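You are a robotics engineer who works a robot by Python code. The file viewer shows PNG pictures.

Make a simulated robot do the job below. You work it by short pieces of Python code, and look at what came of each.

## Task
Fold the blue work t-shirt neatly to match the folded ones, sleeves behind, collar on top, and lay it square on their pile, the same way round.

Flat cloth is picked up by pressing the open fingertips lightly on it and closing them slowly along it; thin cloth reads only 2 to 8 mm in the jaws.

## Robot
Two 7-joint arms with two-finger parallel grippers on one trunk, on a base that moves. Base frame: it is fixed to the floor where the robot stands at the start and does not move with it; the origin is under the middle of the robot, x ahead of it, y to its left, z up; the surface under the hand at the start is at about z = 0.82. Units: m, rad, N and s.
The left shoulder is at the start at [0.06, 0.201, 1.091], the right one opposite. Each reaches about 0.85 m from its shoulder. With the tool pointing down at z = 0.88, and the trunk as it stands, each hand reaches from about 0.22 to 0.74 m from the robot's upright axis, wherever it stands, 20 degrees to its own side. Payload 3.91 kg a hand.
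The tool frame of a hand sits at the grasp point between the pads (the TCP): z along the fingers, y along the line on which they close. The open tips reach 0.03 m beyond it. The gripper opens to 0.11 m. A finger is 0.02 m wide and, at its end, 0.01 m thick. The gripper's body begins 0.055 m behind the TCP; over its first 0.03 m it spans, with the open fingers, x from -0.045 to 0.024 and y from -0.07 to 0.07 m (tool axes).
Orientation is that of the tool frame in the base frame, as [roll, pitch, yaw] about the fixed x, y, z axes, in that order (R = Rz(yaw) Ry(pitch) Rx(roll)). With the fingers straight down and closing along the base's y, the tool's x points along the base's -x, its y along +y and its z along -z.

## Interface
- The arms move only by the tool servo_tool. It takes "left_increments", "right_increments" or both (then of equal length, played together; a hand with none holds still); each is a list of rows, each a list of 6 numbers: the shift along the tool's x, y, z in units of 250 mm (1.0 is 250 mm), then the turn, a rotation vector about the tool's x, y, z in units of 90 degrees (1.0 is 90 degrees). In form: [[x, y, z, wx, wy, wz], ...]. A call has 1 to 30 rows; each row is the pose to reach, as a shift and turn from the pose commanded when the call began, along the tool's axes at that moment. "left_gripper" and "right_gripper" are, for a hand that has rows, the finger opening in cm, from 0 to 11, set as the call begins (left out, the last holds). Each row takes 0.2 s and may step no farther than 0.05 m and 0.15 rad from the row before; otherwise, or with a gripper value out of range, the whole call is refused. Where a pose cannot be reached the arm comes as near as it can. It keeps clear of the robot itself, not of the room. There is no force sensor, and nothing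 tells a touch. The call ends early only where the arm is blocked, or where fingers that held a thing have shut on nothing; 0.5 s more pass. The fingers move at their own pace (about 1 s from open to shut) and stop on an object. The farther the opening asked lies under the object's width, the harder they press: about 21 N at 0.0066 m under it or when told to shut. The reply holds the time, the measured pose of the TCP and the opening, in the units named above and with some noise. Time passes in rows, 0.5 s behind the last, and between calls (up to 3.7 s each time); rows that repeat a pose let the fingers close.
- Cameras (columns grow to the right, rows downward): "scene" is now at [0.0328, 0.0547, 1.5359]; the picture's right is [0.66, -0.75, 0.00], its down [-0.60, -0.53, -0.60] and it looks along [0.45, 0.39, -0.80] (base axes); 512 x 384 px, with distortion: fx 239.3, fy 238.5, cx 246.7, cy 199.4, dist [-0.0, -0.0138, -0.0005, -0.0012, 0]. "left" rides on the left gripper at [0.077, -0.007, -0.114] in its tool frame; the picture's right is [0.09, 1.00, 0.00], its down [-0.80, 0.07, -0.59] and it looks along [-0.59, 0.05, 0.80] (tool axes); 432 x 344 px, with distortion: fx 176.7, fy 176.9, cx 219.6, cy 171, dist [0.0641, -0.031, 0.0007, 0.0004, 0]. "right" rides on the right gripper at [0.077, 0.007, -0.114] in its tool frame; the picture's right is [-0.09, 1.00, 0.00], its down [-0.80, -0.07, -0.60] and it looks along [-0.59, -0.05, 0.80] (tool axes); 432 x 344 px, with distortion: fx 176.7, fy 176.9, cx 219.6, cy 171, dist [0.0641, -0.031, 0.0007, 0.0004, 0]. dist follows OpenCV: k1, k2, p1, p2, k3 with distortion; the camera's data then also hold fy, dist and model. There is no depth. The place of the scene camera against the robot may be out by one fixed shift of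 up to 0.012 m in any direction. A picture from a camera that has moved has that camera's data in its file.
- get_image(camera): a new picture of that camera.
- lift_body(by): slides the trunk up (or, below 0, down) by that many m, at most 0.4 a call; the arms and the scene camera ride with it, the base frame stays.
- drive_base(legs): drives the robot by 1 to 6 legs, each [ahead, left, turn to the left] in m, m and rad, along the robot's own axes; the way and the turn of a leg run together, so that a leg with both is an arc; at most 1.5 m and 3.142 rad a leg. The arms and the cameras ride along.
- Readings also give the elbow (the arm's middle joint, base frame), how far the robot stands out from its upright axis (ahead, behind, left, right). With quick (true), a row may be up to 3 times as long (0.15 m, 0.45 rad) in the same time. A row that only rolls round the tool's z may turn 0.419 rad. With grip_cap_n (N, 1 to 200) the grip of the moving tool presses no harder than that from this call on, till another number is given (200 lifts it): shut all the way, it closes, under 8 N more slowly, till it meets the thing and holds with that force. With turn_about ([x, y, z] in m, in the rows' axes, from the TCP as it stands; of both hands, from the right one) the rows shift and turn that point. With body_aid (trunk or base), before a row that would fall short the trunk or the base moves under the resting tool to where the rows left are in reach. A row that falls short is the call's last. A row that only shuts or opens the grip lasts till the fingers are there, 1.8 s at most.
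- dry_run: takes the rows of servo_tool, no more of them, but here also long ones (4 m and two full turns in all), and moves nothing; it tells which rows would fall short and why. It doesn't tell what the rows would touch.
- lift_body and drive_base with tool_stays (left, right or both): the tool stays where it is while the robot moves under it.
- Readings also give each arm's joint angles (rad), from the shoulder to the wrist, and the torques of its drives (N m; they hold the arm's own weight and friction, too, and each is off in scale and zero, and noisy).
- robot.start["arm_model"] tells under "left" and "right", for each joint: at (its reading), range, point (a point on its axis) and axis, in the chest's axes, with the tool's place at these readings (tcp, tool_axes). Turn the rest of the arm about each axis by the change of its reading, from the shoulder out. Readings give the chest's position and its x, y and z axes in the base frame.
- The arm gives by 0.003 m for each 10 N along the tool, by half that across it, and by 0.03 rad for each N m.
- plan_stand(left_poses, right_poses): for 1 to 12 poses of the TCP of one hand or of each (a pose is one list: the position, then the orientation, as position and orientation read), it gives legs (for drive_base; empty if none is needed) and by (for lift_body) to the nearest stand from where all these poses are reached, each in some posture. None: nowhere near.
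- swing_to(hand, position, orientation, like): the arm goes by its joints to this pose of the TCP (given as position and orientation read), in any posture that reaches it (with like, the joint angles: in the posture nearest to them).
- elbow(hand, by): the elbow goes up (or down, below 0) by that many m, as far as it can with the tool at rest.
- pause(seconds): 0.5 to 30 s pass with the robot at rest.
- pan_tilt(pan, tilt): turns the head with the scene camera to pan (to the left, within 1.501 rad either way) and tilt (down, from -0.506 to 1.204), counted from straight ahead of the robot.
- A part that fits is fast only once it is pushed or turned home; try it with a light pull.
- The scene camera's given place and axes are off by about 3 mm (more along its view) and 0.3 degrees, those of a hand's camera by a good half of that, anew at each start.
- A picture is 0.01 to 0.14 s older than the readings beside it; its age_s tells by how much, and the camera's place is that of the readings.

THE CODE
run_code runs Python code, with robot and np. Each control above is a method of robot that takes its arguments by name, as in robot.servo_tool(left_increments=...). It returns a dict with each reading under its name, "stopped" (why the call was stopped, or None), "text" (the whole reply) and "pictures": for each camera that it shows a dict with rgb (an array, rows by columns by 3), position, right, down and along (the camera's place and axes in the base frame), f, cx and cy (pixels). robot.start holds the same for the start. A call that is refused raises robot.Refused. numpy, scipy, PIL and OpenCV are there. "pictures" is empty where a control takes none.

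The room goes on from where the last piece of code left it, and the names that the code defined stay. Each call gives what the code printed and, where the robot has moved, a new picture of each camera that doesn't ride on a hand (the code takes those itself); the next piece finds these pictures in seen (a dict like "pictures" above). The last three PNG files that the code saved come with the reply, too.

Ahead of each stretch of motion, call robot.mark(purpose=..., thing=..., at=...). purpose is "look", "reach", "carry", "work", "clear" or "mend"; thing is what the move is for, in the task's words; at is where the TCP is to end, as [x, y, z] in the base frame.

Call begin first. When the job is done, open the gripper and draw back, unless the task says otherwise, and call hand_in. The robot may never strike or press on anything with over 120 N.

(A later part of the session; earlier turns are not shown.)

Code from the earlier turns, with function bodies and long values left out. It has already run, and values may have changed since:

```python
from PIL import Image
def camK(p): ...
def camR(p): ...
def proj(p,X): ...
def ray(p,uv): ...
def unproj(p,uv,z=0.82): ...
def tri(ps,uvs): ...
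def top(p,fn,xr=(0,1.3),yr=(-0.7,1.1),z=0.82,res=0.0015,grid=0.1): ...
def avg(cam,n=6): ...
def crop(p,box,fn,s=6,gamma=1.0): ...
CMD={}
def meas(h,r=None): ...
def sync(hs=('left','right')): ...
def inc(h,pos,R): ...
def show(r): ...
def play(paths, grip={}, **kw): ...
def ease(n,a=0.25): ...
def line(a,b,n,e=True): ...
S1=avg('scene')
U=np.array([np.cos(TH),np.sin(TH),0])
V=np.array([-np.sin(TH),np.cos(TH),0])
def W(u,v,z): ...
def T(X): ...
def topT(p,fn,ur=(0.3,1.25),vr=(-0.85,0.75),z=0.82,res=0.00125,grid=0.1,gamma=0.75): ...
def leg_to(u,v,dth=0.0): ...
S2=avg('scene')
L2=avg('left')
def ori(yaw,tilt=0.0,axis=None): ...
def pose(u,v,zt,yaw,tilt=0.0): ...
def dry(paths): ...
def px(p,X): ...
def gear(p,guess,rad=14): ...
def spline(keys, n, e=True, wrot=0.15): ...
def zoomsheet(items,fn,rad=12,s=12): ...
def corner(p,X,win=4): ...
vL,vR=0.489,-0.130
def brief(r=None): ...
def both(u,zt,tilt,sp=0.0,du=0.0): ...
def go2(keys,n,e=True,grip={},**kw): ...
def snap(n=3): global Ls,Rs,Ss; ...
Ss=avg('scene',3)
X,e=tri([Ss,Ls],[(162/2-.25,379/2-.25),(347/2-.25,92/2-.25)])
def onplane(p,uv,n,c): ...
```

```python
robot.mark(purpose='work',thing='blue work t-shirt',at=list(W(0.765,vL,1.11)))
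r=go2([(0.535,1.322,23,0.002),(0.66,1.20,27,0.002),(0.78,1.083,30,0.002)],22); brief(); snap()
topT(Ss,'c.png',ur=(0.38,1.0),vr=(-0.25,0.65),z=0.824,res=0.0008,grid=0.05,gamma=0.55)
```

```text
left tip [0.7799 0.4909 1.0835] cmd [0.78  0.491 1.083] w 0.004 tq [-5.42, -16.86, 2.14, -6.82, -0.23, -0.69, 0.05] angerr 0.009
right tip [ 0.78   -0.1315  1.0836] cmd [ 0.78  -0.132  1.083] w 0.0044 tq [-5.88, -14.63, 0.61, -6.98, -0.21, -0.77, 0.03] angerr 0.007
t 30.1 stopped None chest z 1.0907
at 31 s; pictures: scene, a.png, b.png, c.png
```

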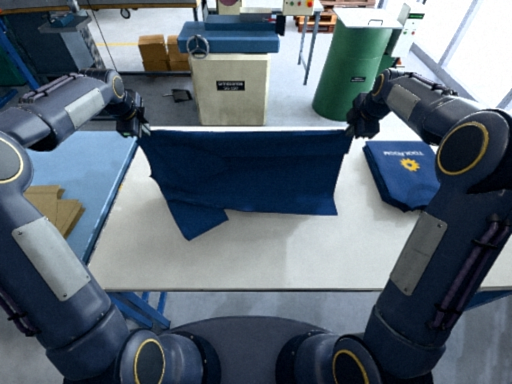

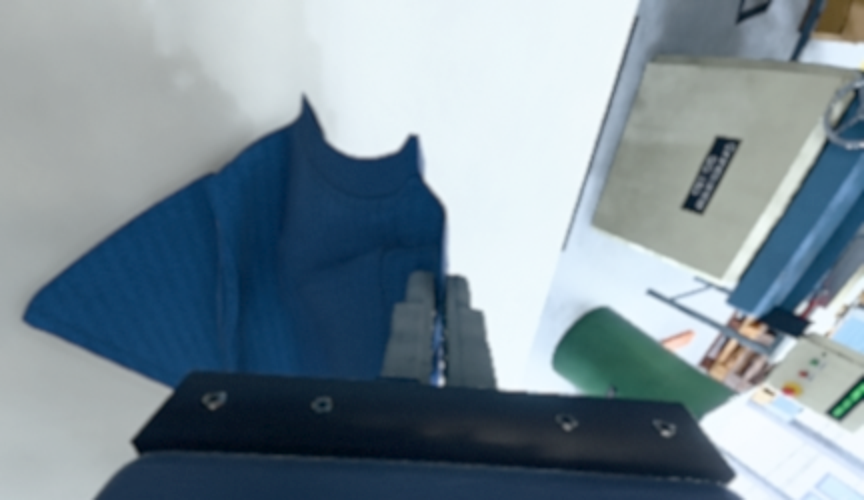

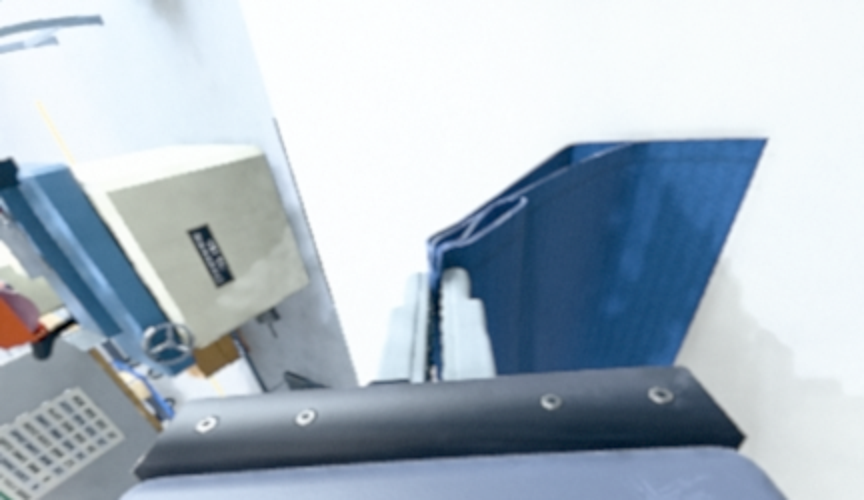

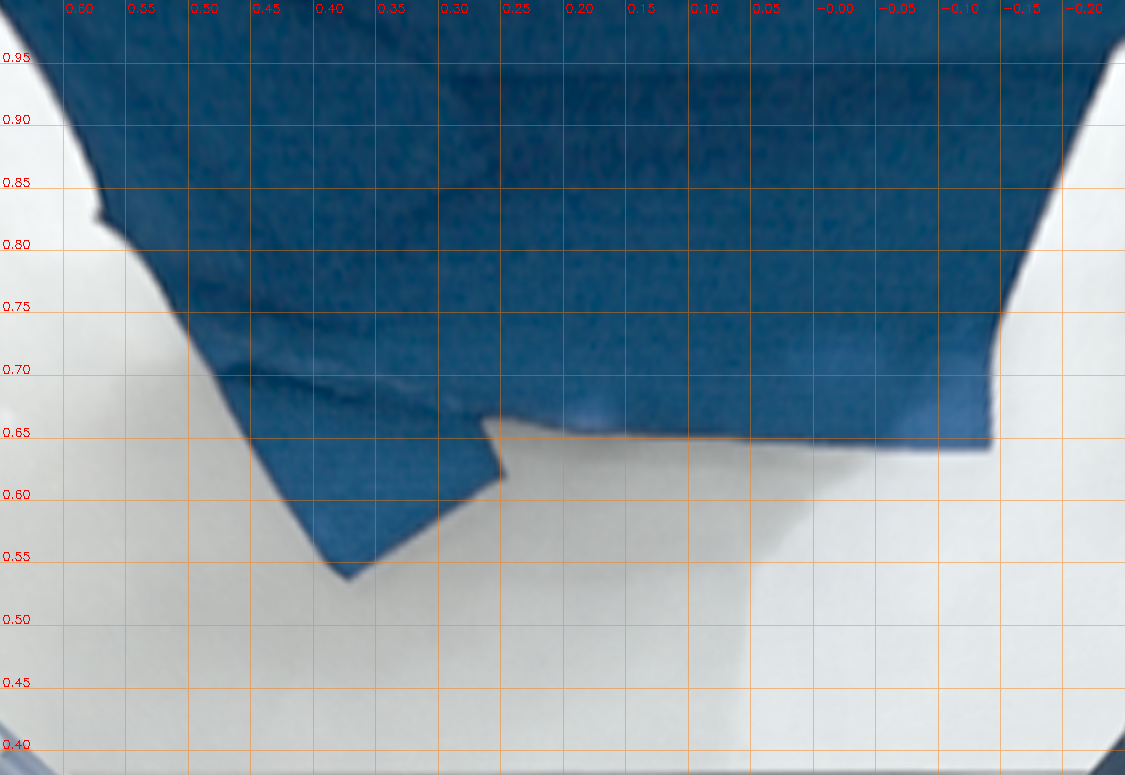

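```python
k=both(0.815,1.083,33,0.002)
d=dry({'left':[k[0]],'right':[k[1]]})
if 'every row is in reach' in d['text']:
    robot.mark(purpose='work',thing='blue work t-shirt',at=list(k[0][0]))
    r=go2([(0.815,1.083,33,0.002)],5); brief(); snap()
    topT(Ss,'c.png',ur=(0.38,1.0),vr=(-0.25,0.65),z=0.824,res=0.0008,grid=0.05,gamma=0.55)
```

```text
every row is in reach
left tip [0.8145 0.4904 1.0828] cmd [0.815 0.491 1.083] w 0.004 tq [-5.49, -17.76, 2.18, -6.94, -0.18, -0.69, 0.01] angerr 0.003
right tip [ 0.8147 -0.1312  1.0835] cmd [ 0.815 -0.132  1.083] w 0.0044 tq [-6.06, -15.72, 1.0, -6.93, -0.11, -0.84, -0.01] angerr 0.006
t 32.5 stopped None chest z 1.0907
at 33 s; pictures: scene, a.png, b.png, c.png
```

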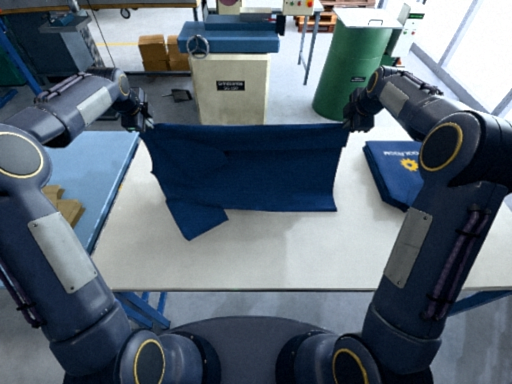

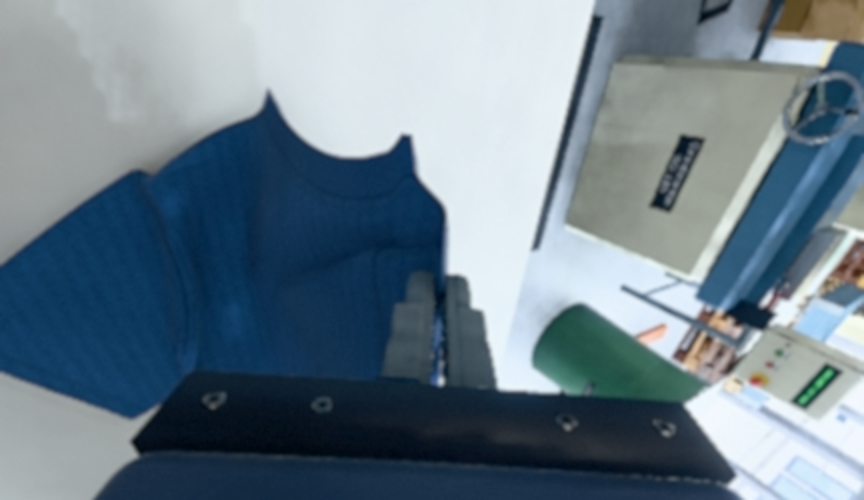

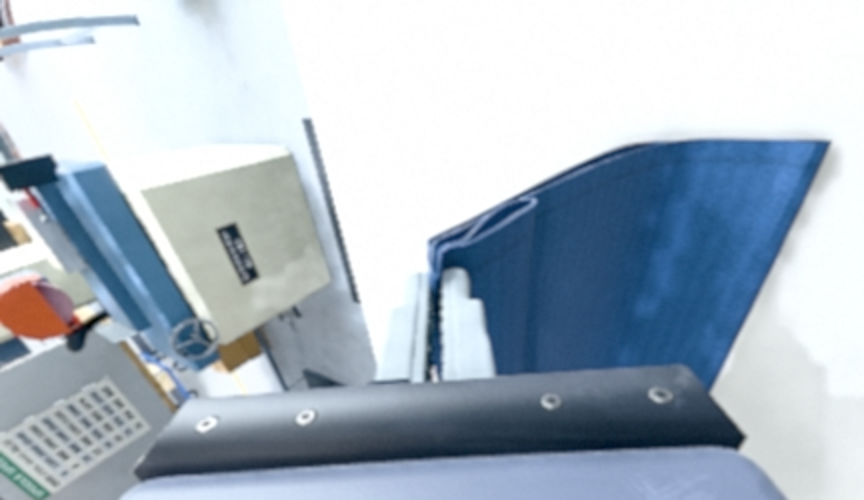

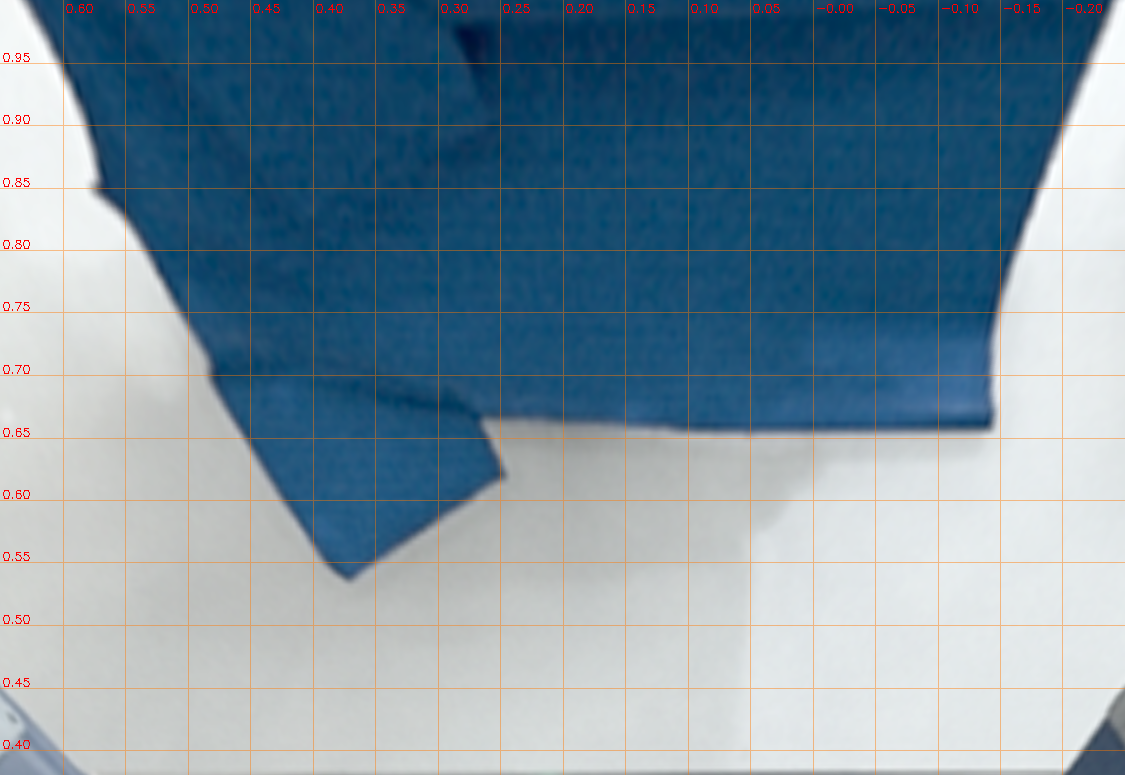

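```python
keys=[(0.765,1.066,33,0.002,0.001),(0.68,0.978,35,0.002,0.003),(0.60,0.897,38,0.002,0.004)]
ks=[both(*k) for k in keys+[(0.522,0.836,40,0.002,0.005)]]
dry({'left':[k[0] for k in ks],'right':[k[1] for k in ks]})
robot.mark(purpose='work',thing='blue work t-shirt',at=list(ks[-1][0][0]))
r=go2(keys,18); brief(); snap()
```

```text
every row is in reach
left tip [0.6036 0.491  0.8975] cmd [0.604 0.491 0.897] w 0.004 tq [-3.31, -10.85, 0.42, -3.22, 0.05, -0.56, 0.05] angerr 0.003
right tip [ 0.5954 -0.1314  0.8979] cmd [ 0.596 -0.132  0.897] w 0.0044 tq [-4.17, -10.89, 1.28, -3.23, -0.03, -0.67, -0.01] angerr 0.006
t 37.7 stopped None chest z 1.0914
at 38 s; pictures: scene, a.png, b.png, c.png
```

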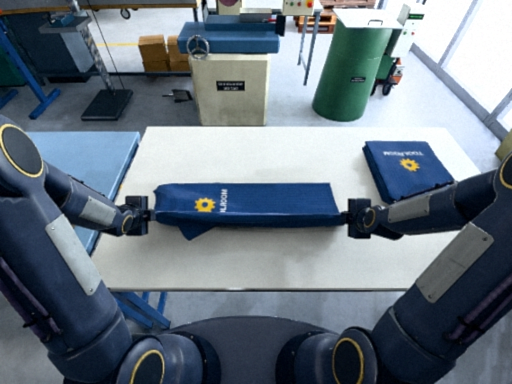

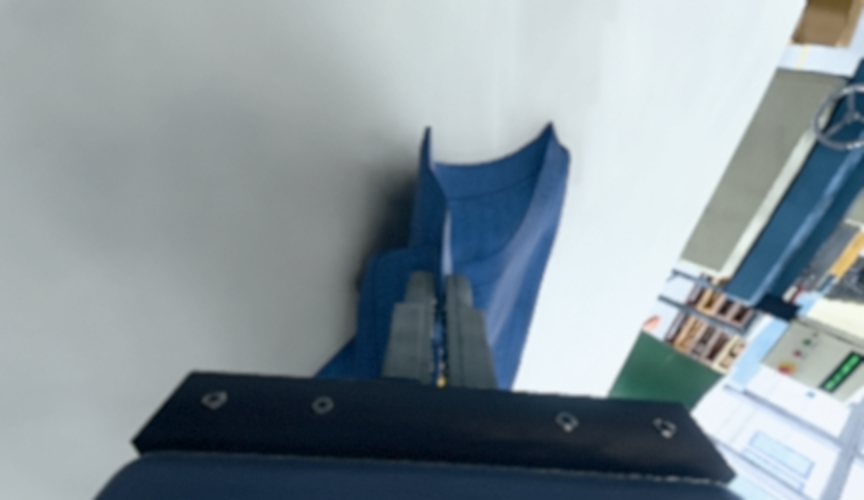

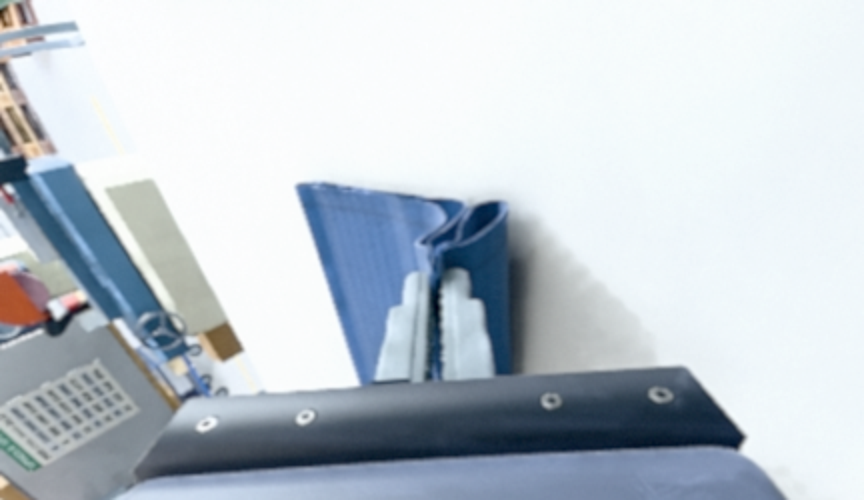

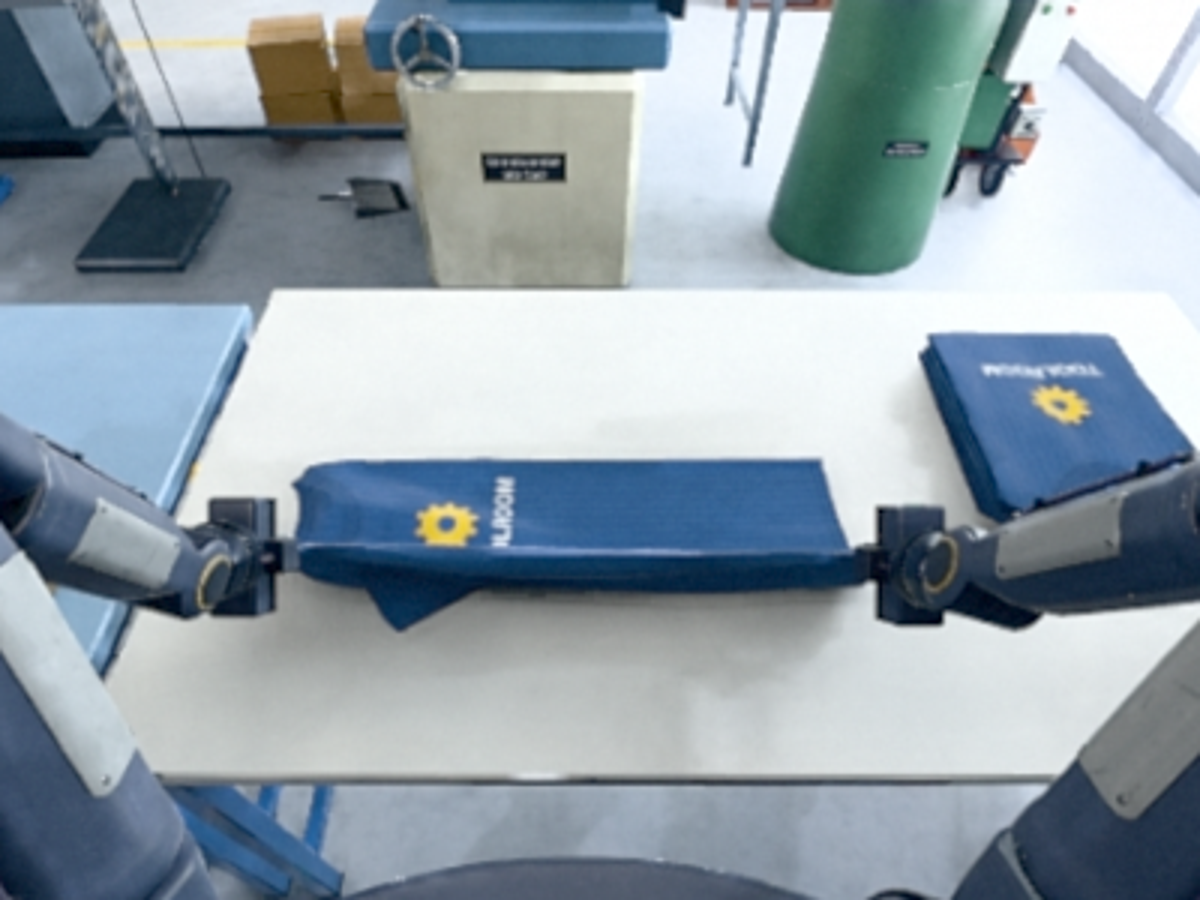

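```python
r=go2([(0.565,0.876,39,0.002,0.004),(0.526,0.838,40,0.002,0.005)],8); brief(); snap()
topT(Ss,'c.png',ur=(0.38,1.0),vr=(-0.25,0.65),z=0.83,res=0.0008,grid=0.05,gamma=0.6)
```

```text
left tip [0.5299 0.491  0.8383] cmd [0.531 0.491 0.838] w 0.004 tq [-3.45, -10.32, -0.66, -0.59, 0.17, -0.78, 0.02] angerr 0.003
right tip [ 0.52   -0.1316  0.8391] cmd [ 0.521 -0.132  0.838] w 0.0044 tq [-3.71, -10.67, 0.94, -0.28, 0.06, -0.66, -0.02] angerr 0.005
t 40.1 stopped None chest z 1.0914
at 41 s; pictures: scene, a.png, b.png, c.png
```

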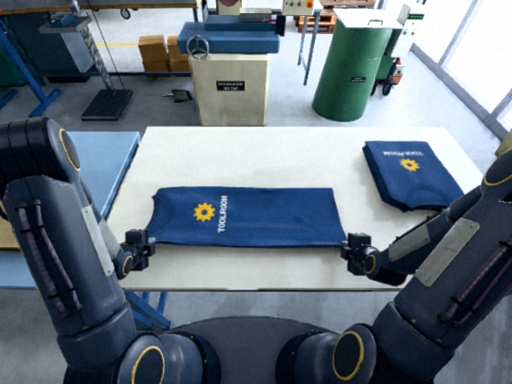

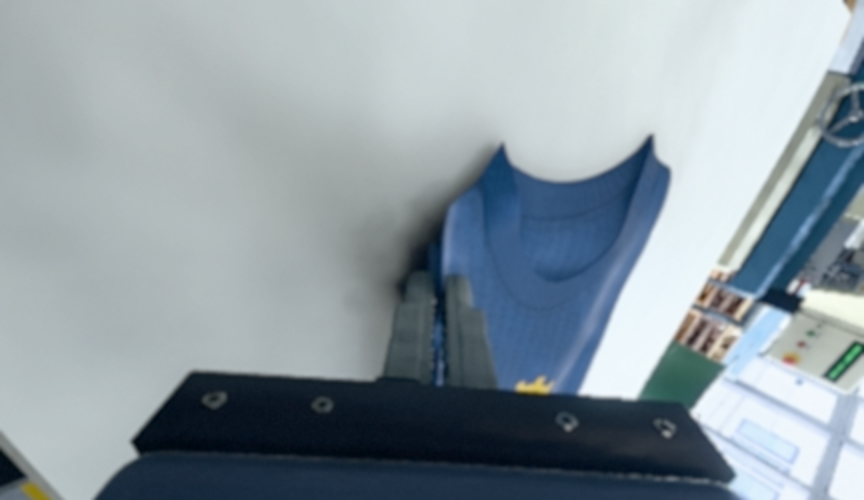

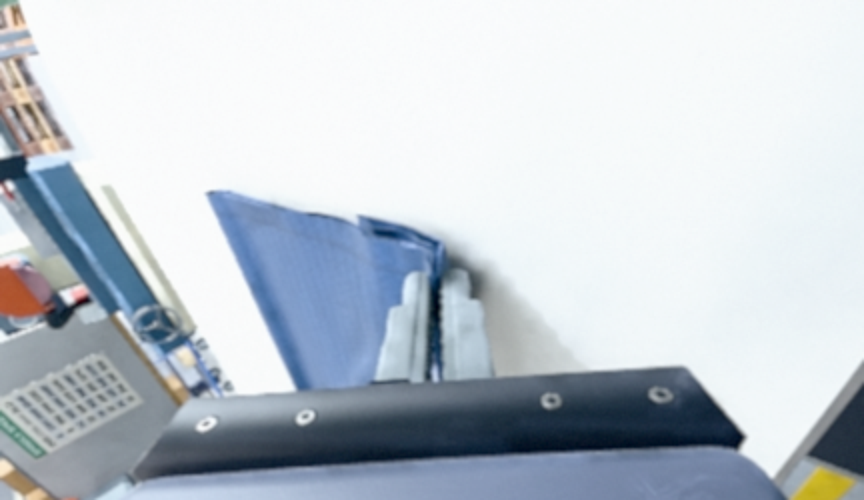

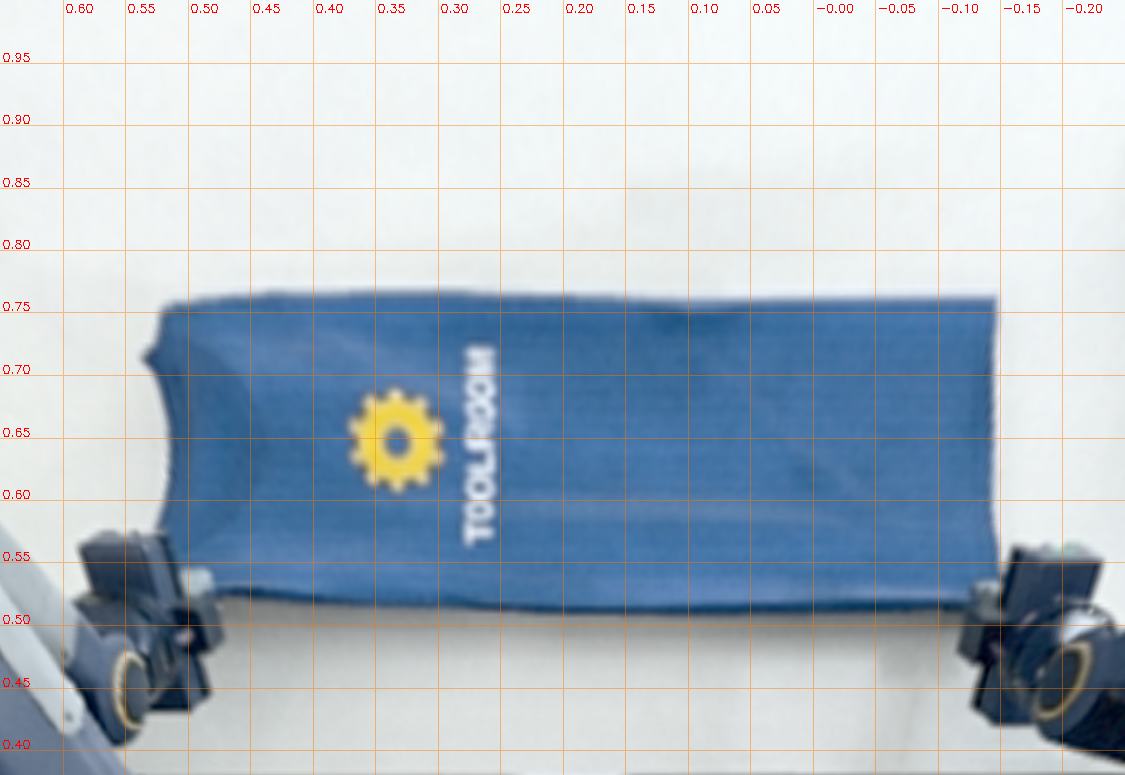

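```python
OFF=W(0.005,0.0,0)   # scene camera against hand cameras
def sc(p):
    q=dict(p); q['position']=p['position']+OFF; return q
Sq=sc(Ss)
def stp(u,v,z=0.83): return px(Ss,W(u,v,z))
print('far collar',*(lambda a:(T(a[0]),a[1]))(tri([Sq,Ls],[stp(0.713,0.538),(651/2-.25,135/2-.25)])))
print('far fold shoulder',*(lambda a:(T(a[0]),a[1]))(tri([Sq,Ls],[stp(0.752,0.52),(669/2-.25,168/2-.25)])))
print('far fold hem',*(lambda a:(T(a[0]),a[1]))(tri([Sq,Rs],[stp(0.762,-0.146),(207/2-.25,192/2-.25)])))
print('near collar', onplane(Ls,[(502/2-.25,144/2-.25)],V,0.55))
print('flap edge hem', onplane(Rs,[(359/2-.25,216/2-.25)],V,-0.15))
crop(Ls,(180,50,350,210),'a.png',6,0.6);crop(Rs,(90,70,260,210),'b.png',6,0.8);crop(Ss,(130,170,360,260),'c.png',5,0.6)
```

```text
far collar [0.72762493 0.5455123  0.81985909] [array([-0.5, -0.4]), array([-1.8,  1.3])]
far fold shoulder [0.76128453 0.52404635 0.82763861] [array([-0.6, -0.5]), array([-2.1,  1.3])]
far fold hem [ 0.76705537 -0.14734983  0.83210271] [array([ 0.5, -0.4]), array([1.5, 0.9])]
near collar [[0.55189841 0.55       0.84241468]]
flap edge hem [[ 0.5938572  -0.15        0.81986432]]
at 41 s; pictures: a.png, b.png, c.png
```

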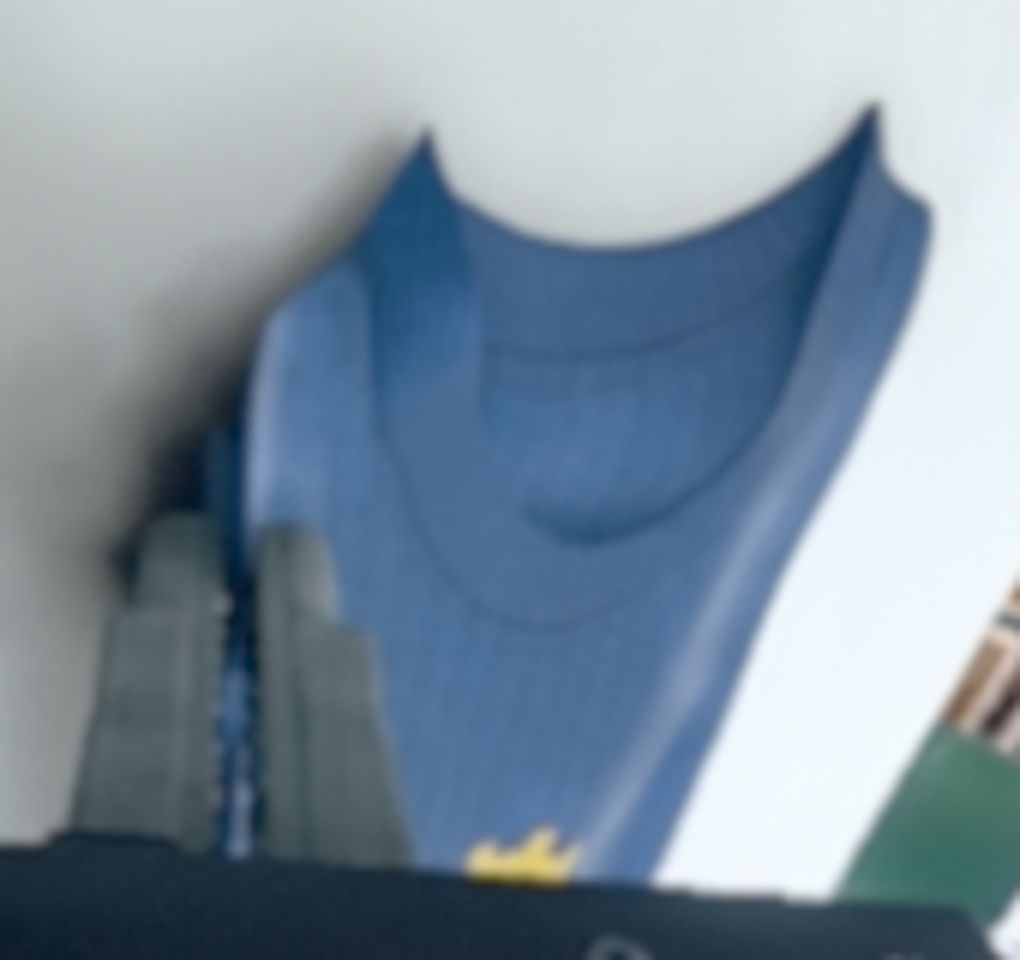

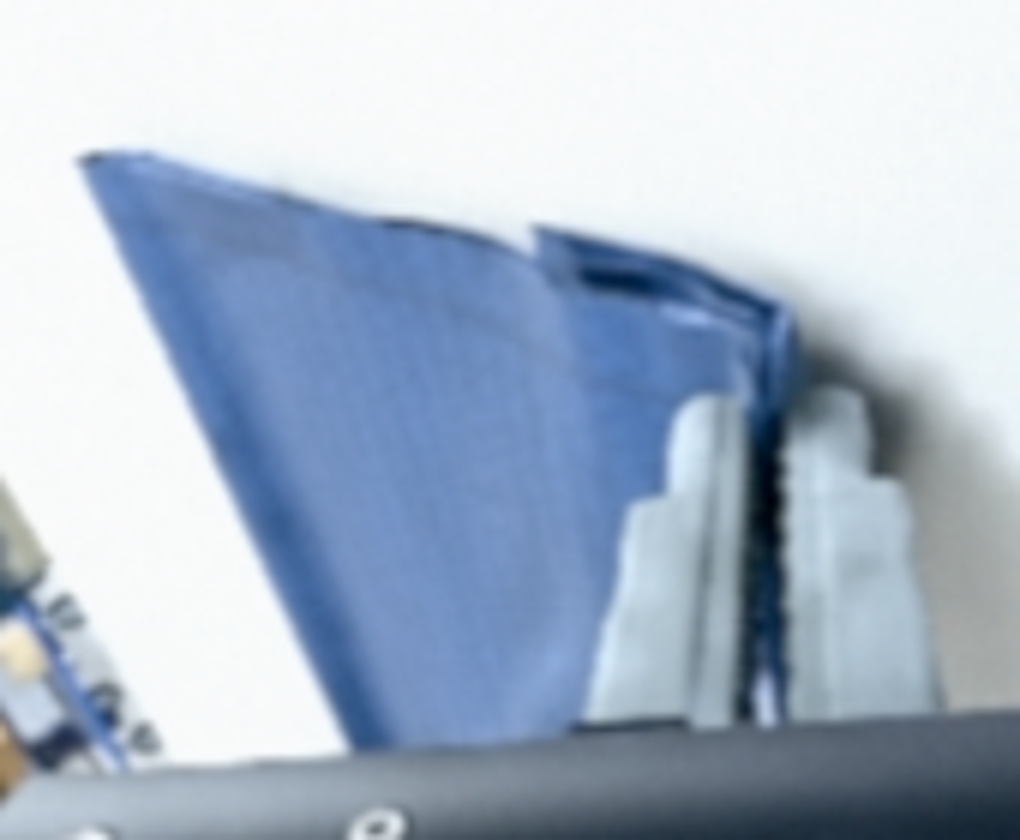

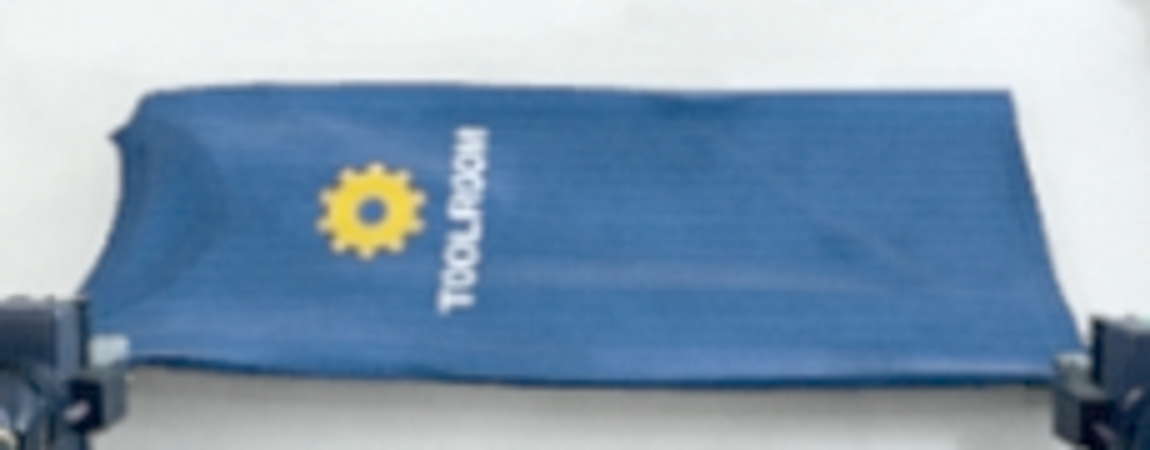

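```python
tl=pose(0.502,vL+0.002,0.836,-90,40); tr=pose(0.511,vR-0.002,0.836,90,40)
dry({'left':[tl],'right':[tr]})
robot.mark(purpose='work',thing='blue work t-shirt',at=list(tl[0]))
r=play({'left':line(CMD['left'],tl,5),'right':line(CMD['right'],tr,5)}); brief(); snap()
topT(sc(Ss),'c.png',ur=(0.38,1.0),vr=(-0.25,0.65),z=0.832,res=0.0008,grid=0.05,gamma=0.6)
```

```text
every row is in reach
left tip [0.5011 0.4907 0.8363] cmd [0.502 0.491 0.836] w 0.004 tq [-3.09, -10.63, -0.8, 0.21, 0.18, -0.71, 0.06] angerr 0.003
right tip [ 0.5101 -0.1315  0.8365] cmd [ 0.511 -0.132  0.836] w 0.0044 tq [-3.63, -10.26, 0.97, -0.11, -0.06, -0.7, -0.05] angerr 0.004
t 42.0 stopped None chest z 1.0914
at 42 s; pictures: scene, a.png, b.png, c.png
```

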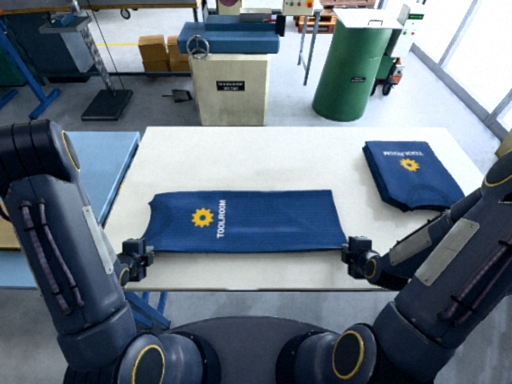

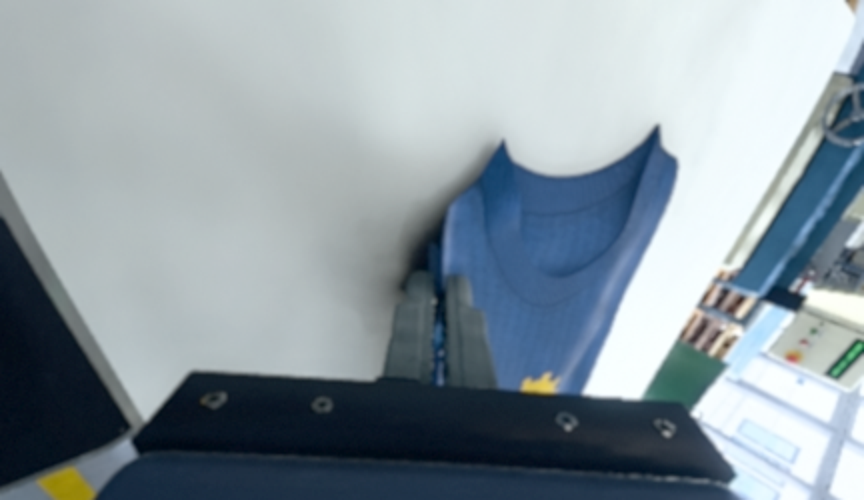

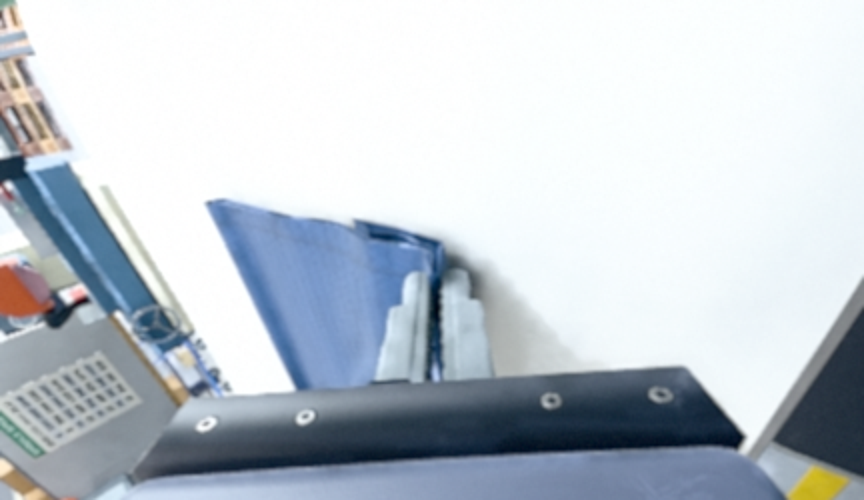

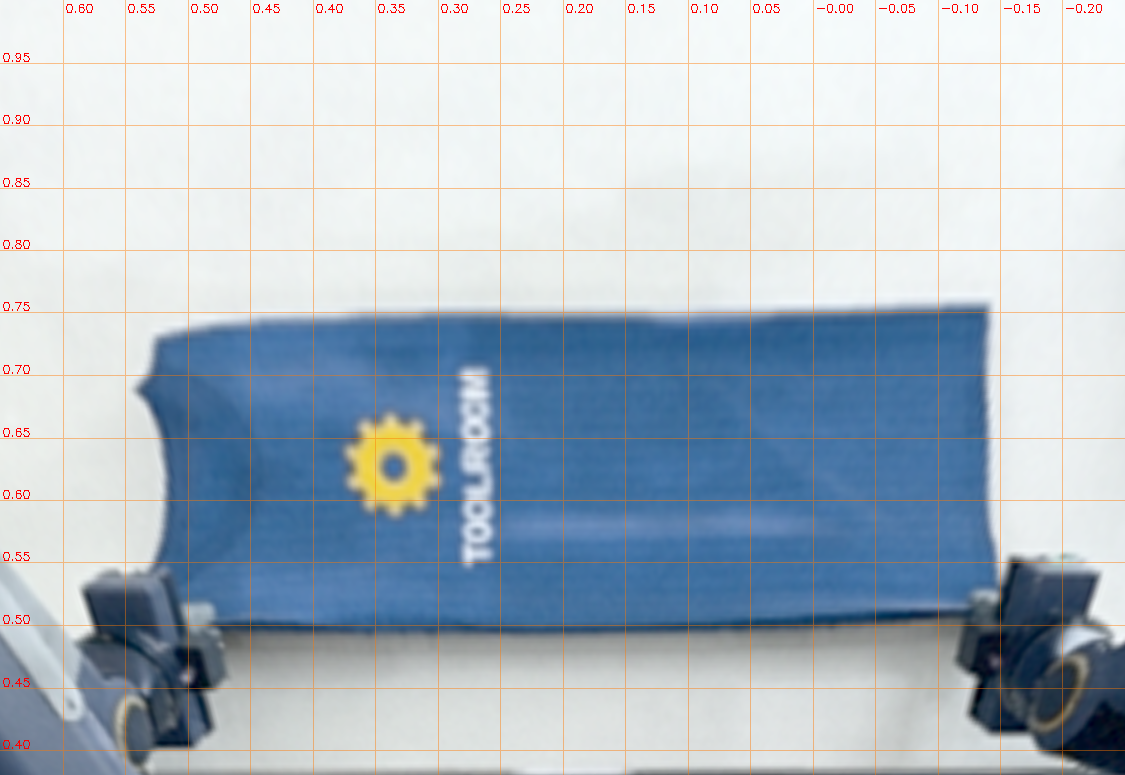

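```python
def rel(u,v,yaw,h):
    a=CMD[h]
    return [a,a]+spline([a,pose(u-0.02,v,0.843,yaw,40),pose(u-0.04,v,0.87,yaw,36),pose(u-0.035,v,0.925,yaw,25)],8)
robot.mark(purpose='clear',thing='blue work t-shirt',at=list(pose(0.467,vL,0.925,-90,25)[0]))
r=play({'left':rel(0.502,vL+0.002,-90,'left'),'right':rel(0.511,vR-0.002,90,'right')},{'left':2.2,'right':2.2}); brief(); snap(5)
topT(sc(Ss),'c.png',ur=(0.38,1.0),vr=(-0.25,0.65),z=0.830,res=0.0008,grid=0.05,gamma=0.6)
```

```text
left tip [0.4667 0.4911 0.9254] cmd [0.467 0.491 0.925] w 0.022 tq [-1.54, -5.64, 1.46, -3.26, 0.09, -0.47, -0.02] angerr 0.003
right tip [ 0.4756 -0.1317  0.9253] cmd [ 0.476 -0.132  0.925] w 0.0224 tq [-2.24, -3.68, 1.45, -2.79, 0.07, -0.55, -0.05] angerr 0.003
t 46.0 stopped None chest z 1.0914
at 46 s; pictures: scene, a.png, b.png, c.png
```

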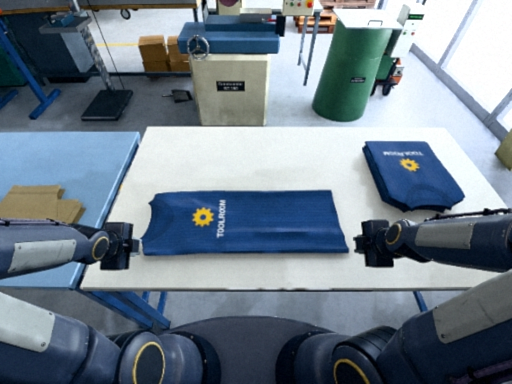

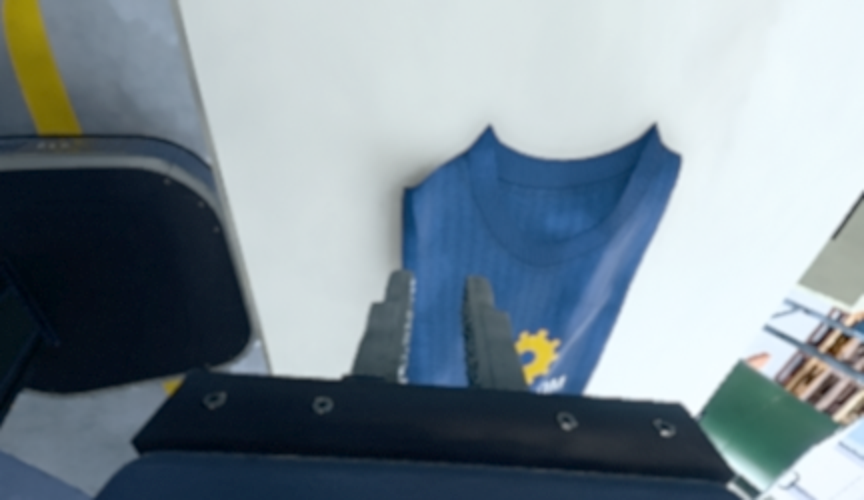

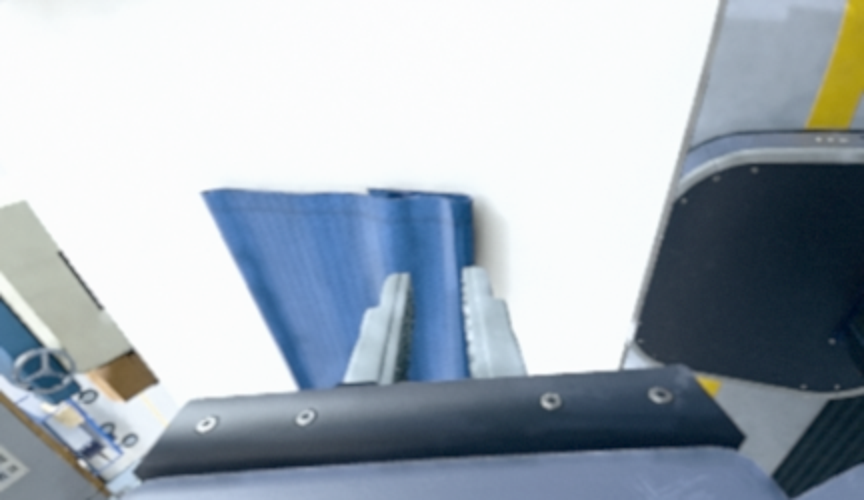

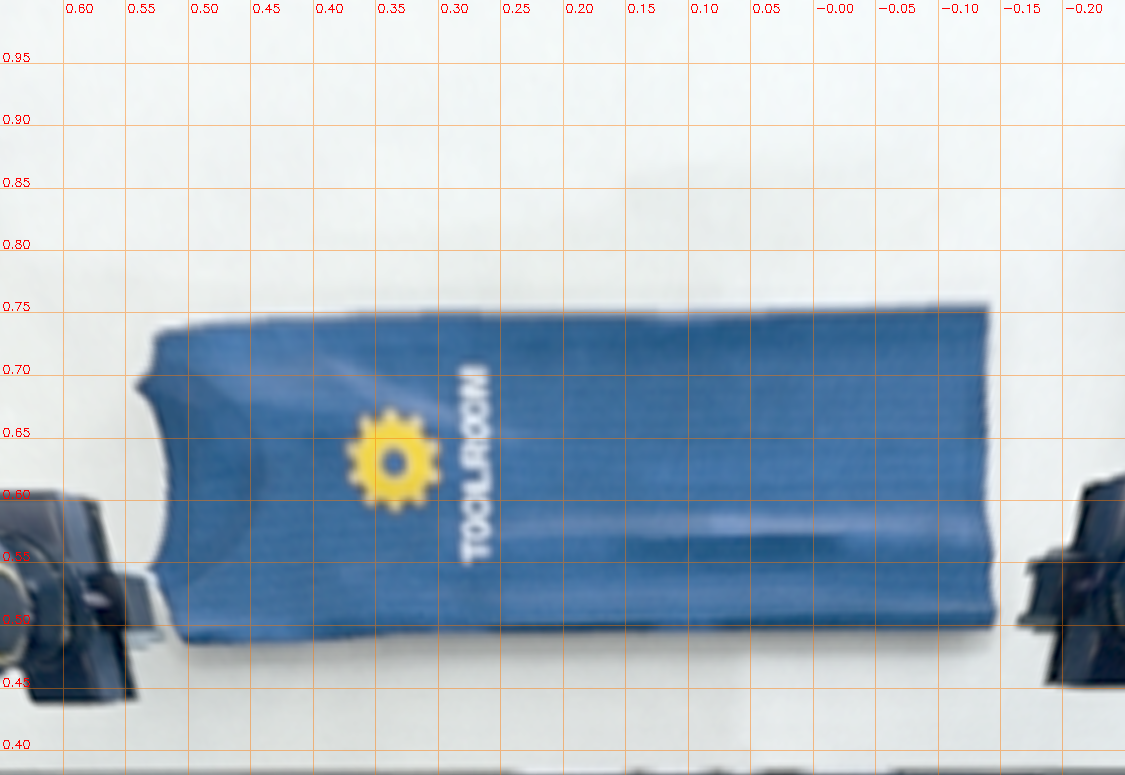

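```python
S5=Ss
a=topT(sc(S5),None,ur=(0.6,1.06),vr=(-0.66,-0.27),z=0.867,res=0.0007,grid=0.05,gamma=0.55)
b=topT(sc(S1),None,ur=(0.6,1.06),vr=(-0.66,-0.27),z=0.867,res=0.0007,grid=0.05,gamma=0.55)
Image.fromarray(np.hstack([a,b])).save('a.png')
crop(Rs,(90,70,260,210),'b.png',6,0.9)
print('leg foot',T(unproj(S1,[(697/2,612/2)],0.0)), 'shelf foot',T(unproj(S1,[(845/2,410/2)],0.0)), 'table corner',T(unproj(S1,[(850/2,466/2)],0.82)))
for z in (0.80,0.85,0.9,0.95): print('chest front at z',z,T(unproj(S2,[(250,316)],z))[0][0]-0.1077)
for z in (0.2,0.3,0.4): print('base front at z',z,T(unproj(Ls,[(250/2,330/2)],z))[0][0]-0.1077,T(unproj(L2,px(L2,W(0.322,0.38,0.82)),z))[0][0]-0.1077)
crop(L2,(0,0,432,200),'c.png',3,0.6)
```

```text
leg foot [[ 0.41989593 -0.78318128  0.        ]] shelf foot [[ 1.00094199e+00 -1.90155794e+00 -2.22044605e-16]] table corner [[ 0.38162565 -0.79947711  0.82      ]]
chest front at z 0.8 0.202438211372449
chest front at z 0.85 0.1925390578583075
chest front at z 0.9 0.182639904344166
chest front at z 0.95 0.17274075083002455
base front at z 0.2 0.2167691323437123 0.23756578524304367
base front at z 0.3 0.22564451318495576 0.23380724665492686
base front at z 0.4 0.2345198940261991 0.23004870806681
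at 46 s; pictures: a.png, b.png, c.png
```

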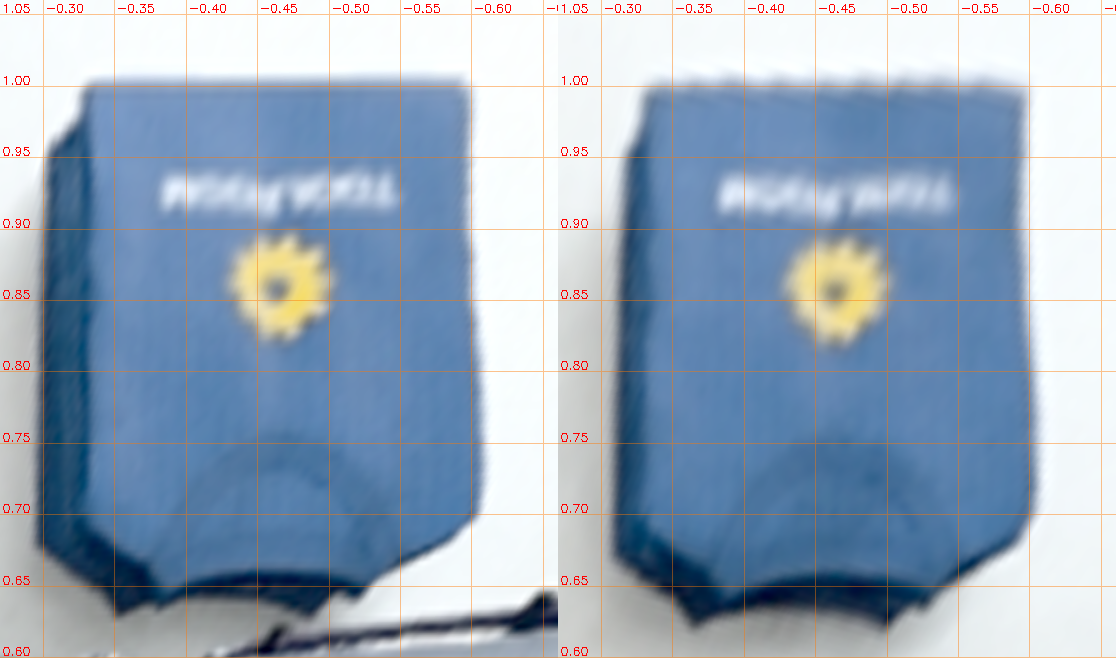

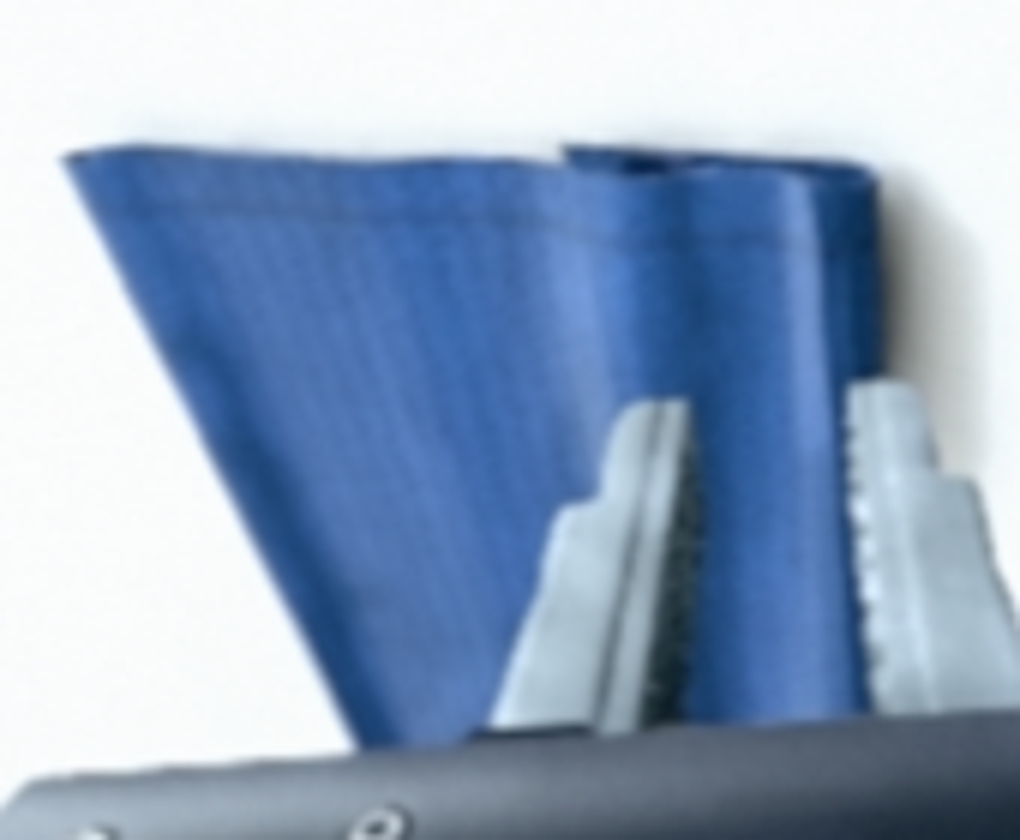

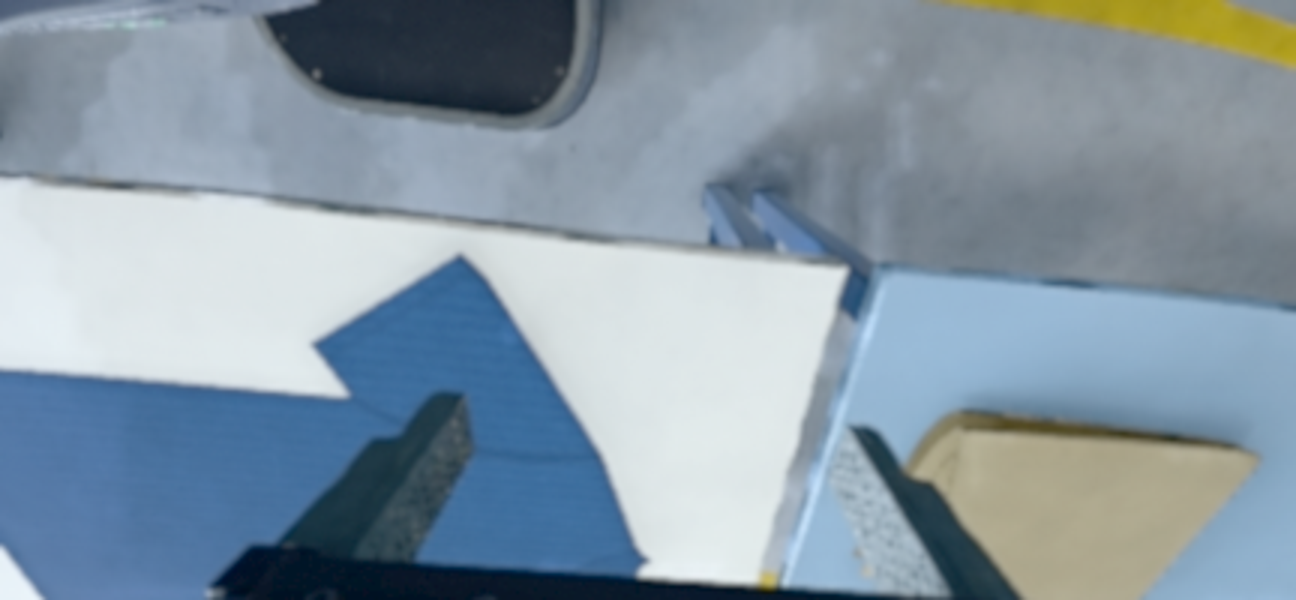

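```python
HS=0.101
def pair(uc,vc,zt,ang,tilt=0.0,hs=None):
    # ang: 0 = hands one behind the other (left far), 90 = side by side
    hs=HS if hs is None else hs
    a=np.radians(ang); du,dv=hs*np.cos(a),hs*np.sin(a)
    return pose(uc+du,vc+dv,zt,-180+ang,tilt),pose(uc-du,vc-dv,zt,ang,tilt)
UC,VC,A0=0.622,0.1805,1.4
h=pair(UC,VC,0.87,A0)
midL=pose(0.62,0.34,0.95,-135,10); midR=pose(0.50,0.03,0.94,45,10)
seq=[(midL,midR),h,pair(UC,VC,0.823,A0),pair(UC,VC,1.0,A0),pair(UC,VC,1.15,10),pair(0.60,VC,1.22,45),pair(0.58,VC,1.24,90)]
d=dry({'left':[s[0] for s in seq],'right':[s[1] for s in seq]})
print({k:v for k,v in d.items() if k not in('text','pictures')})
```

```text
every row is in reach
{'stopped': None, 'every row is in reach': ''}
at 46 s; pictures: scene
```

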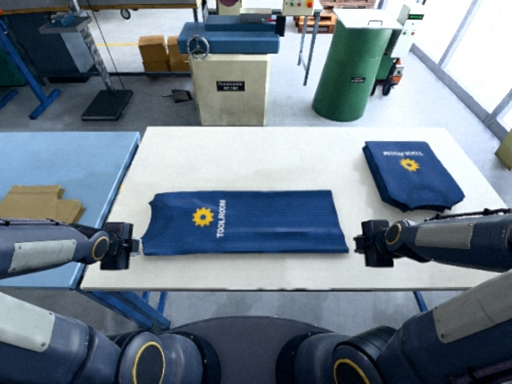

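```python
h=pair(UC,VC,0.862,A0)
robot.mark(purpose='reach',thing='blue work t-shirt',at=list(h[0][0]))
pl=spline([CMD['left'],pose(0.63,0.33,0.94,-138,10),pose(0.715,0.195,0.90,-174,1),h[0]],20)
pr=spline([CMD['right'],pose(0.495,0.03,0.935,45,10),pose(0.519,0.165,0.90,6,1),h[1]],20)
r=play({'left':pl,'right':pr},{'left':5.6,'right':5.6}); brief(); print(r['text']); snap()
a=topT(Ls,None,ur=(0.42,0.85),vr=(-0.05,0.42),z=0.83,res=0.0008,grid=0.05);b=topT(Rs,None,ur=(0.42,0.85),vr=(-0.05,0.42),z=0.83,res=0.0008,grid=0.05)
Image.fromarray(np.hstack([a,b])).save('c.png')
```

```text
left tip [0.7222 0.1831 0.8622] cmd [0.723 0.183 0.862] w 0.056 tq [-7.34, -19.87, 2.62, -4.88, 0.03, -0.01, 0.04] angerr 0.003
right tip [0.5203 0.1783 0.8633] cmd [0.521 0.178 0.862] w 0.0556 tq [-4.66, -12.88, -3.04, -2.8, -0.04, 0.07, -0.03] angerr 0.004
t 51.1 stopped None chest z 1.0906
time_s: 51.1
left_position: [0.5797, 0.4682, 0.8922]
left_orientation: [3.14, 0.002, 0.457]
left_width: 0.056
left_joint angles: [-0.216, 1.253, 0.278, 0.915, -0.648, 1.192, -2.491]
left_joint torques: [-7.34, -19.87, 2.62, -4.88, 0.03, -0.01, 0.04]
left_elbow: [0.293, 0.522, 1.214]
right_position: [0.3982, 0.3795, 0.8933]
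right_orientation: [-3.14, -0.002, -2.683]
right_width: 0.0556
right_joint angles: [-1.18, 1.176, -0.958, 1.819, 0.817, 0.822, -0.138]
right_joint torques: [-4.66, -12.88, -3.04, -2.8, -0.04, 0.07, -0.03]
right_elbow: [0.179, 0.306, 1.312]
left joints allow a turn about the tool's z of: [0.524, -3.84]
right joints allow a turn about the tool's z of: [3.142, -4.363]
trunk travel left (down, up): [-0.535, 0.055]
robot x, y, heading: [0.0226, 0.2087, 0.437]
stands out: [0.71, 0.29, 0.29, 0.3]
chest position: [0.0298, 0.2092, 1.0906]
chest axes: [[0.9058, 0.4237, -0.0024], [-0.4237, 0.9058, -0.0004], [0.002, 0.0013, 1.0]]
head pan, tilt: [0.0, 0.92]
at 51 s; pictures: scene, a.png, b.png, c.png
```

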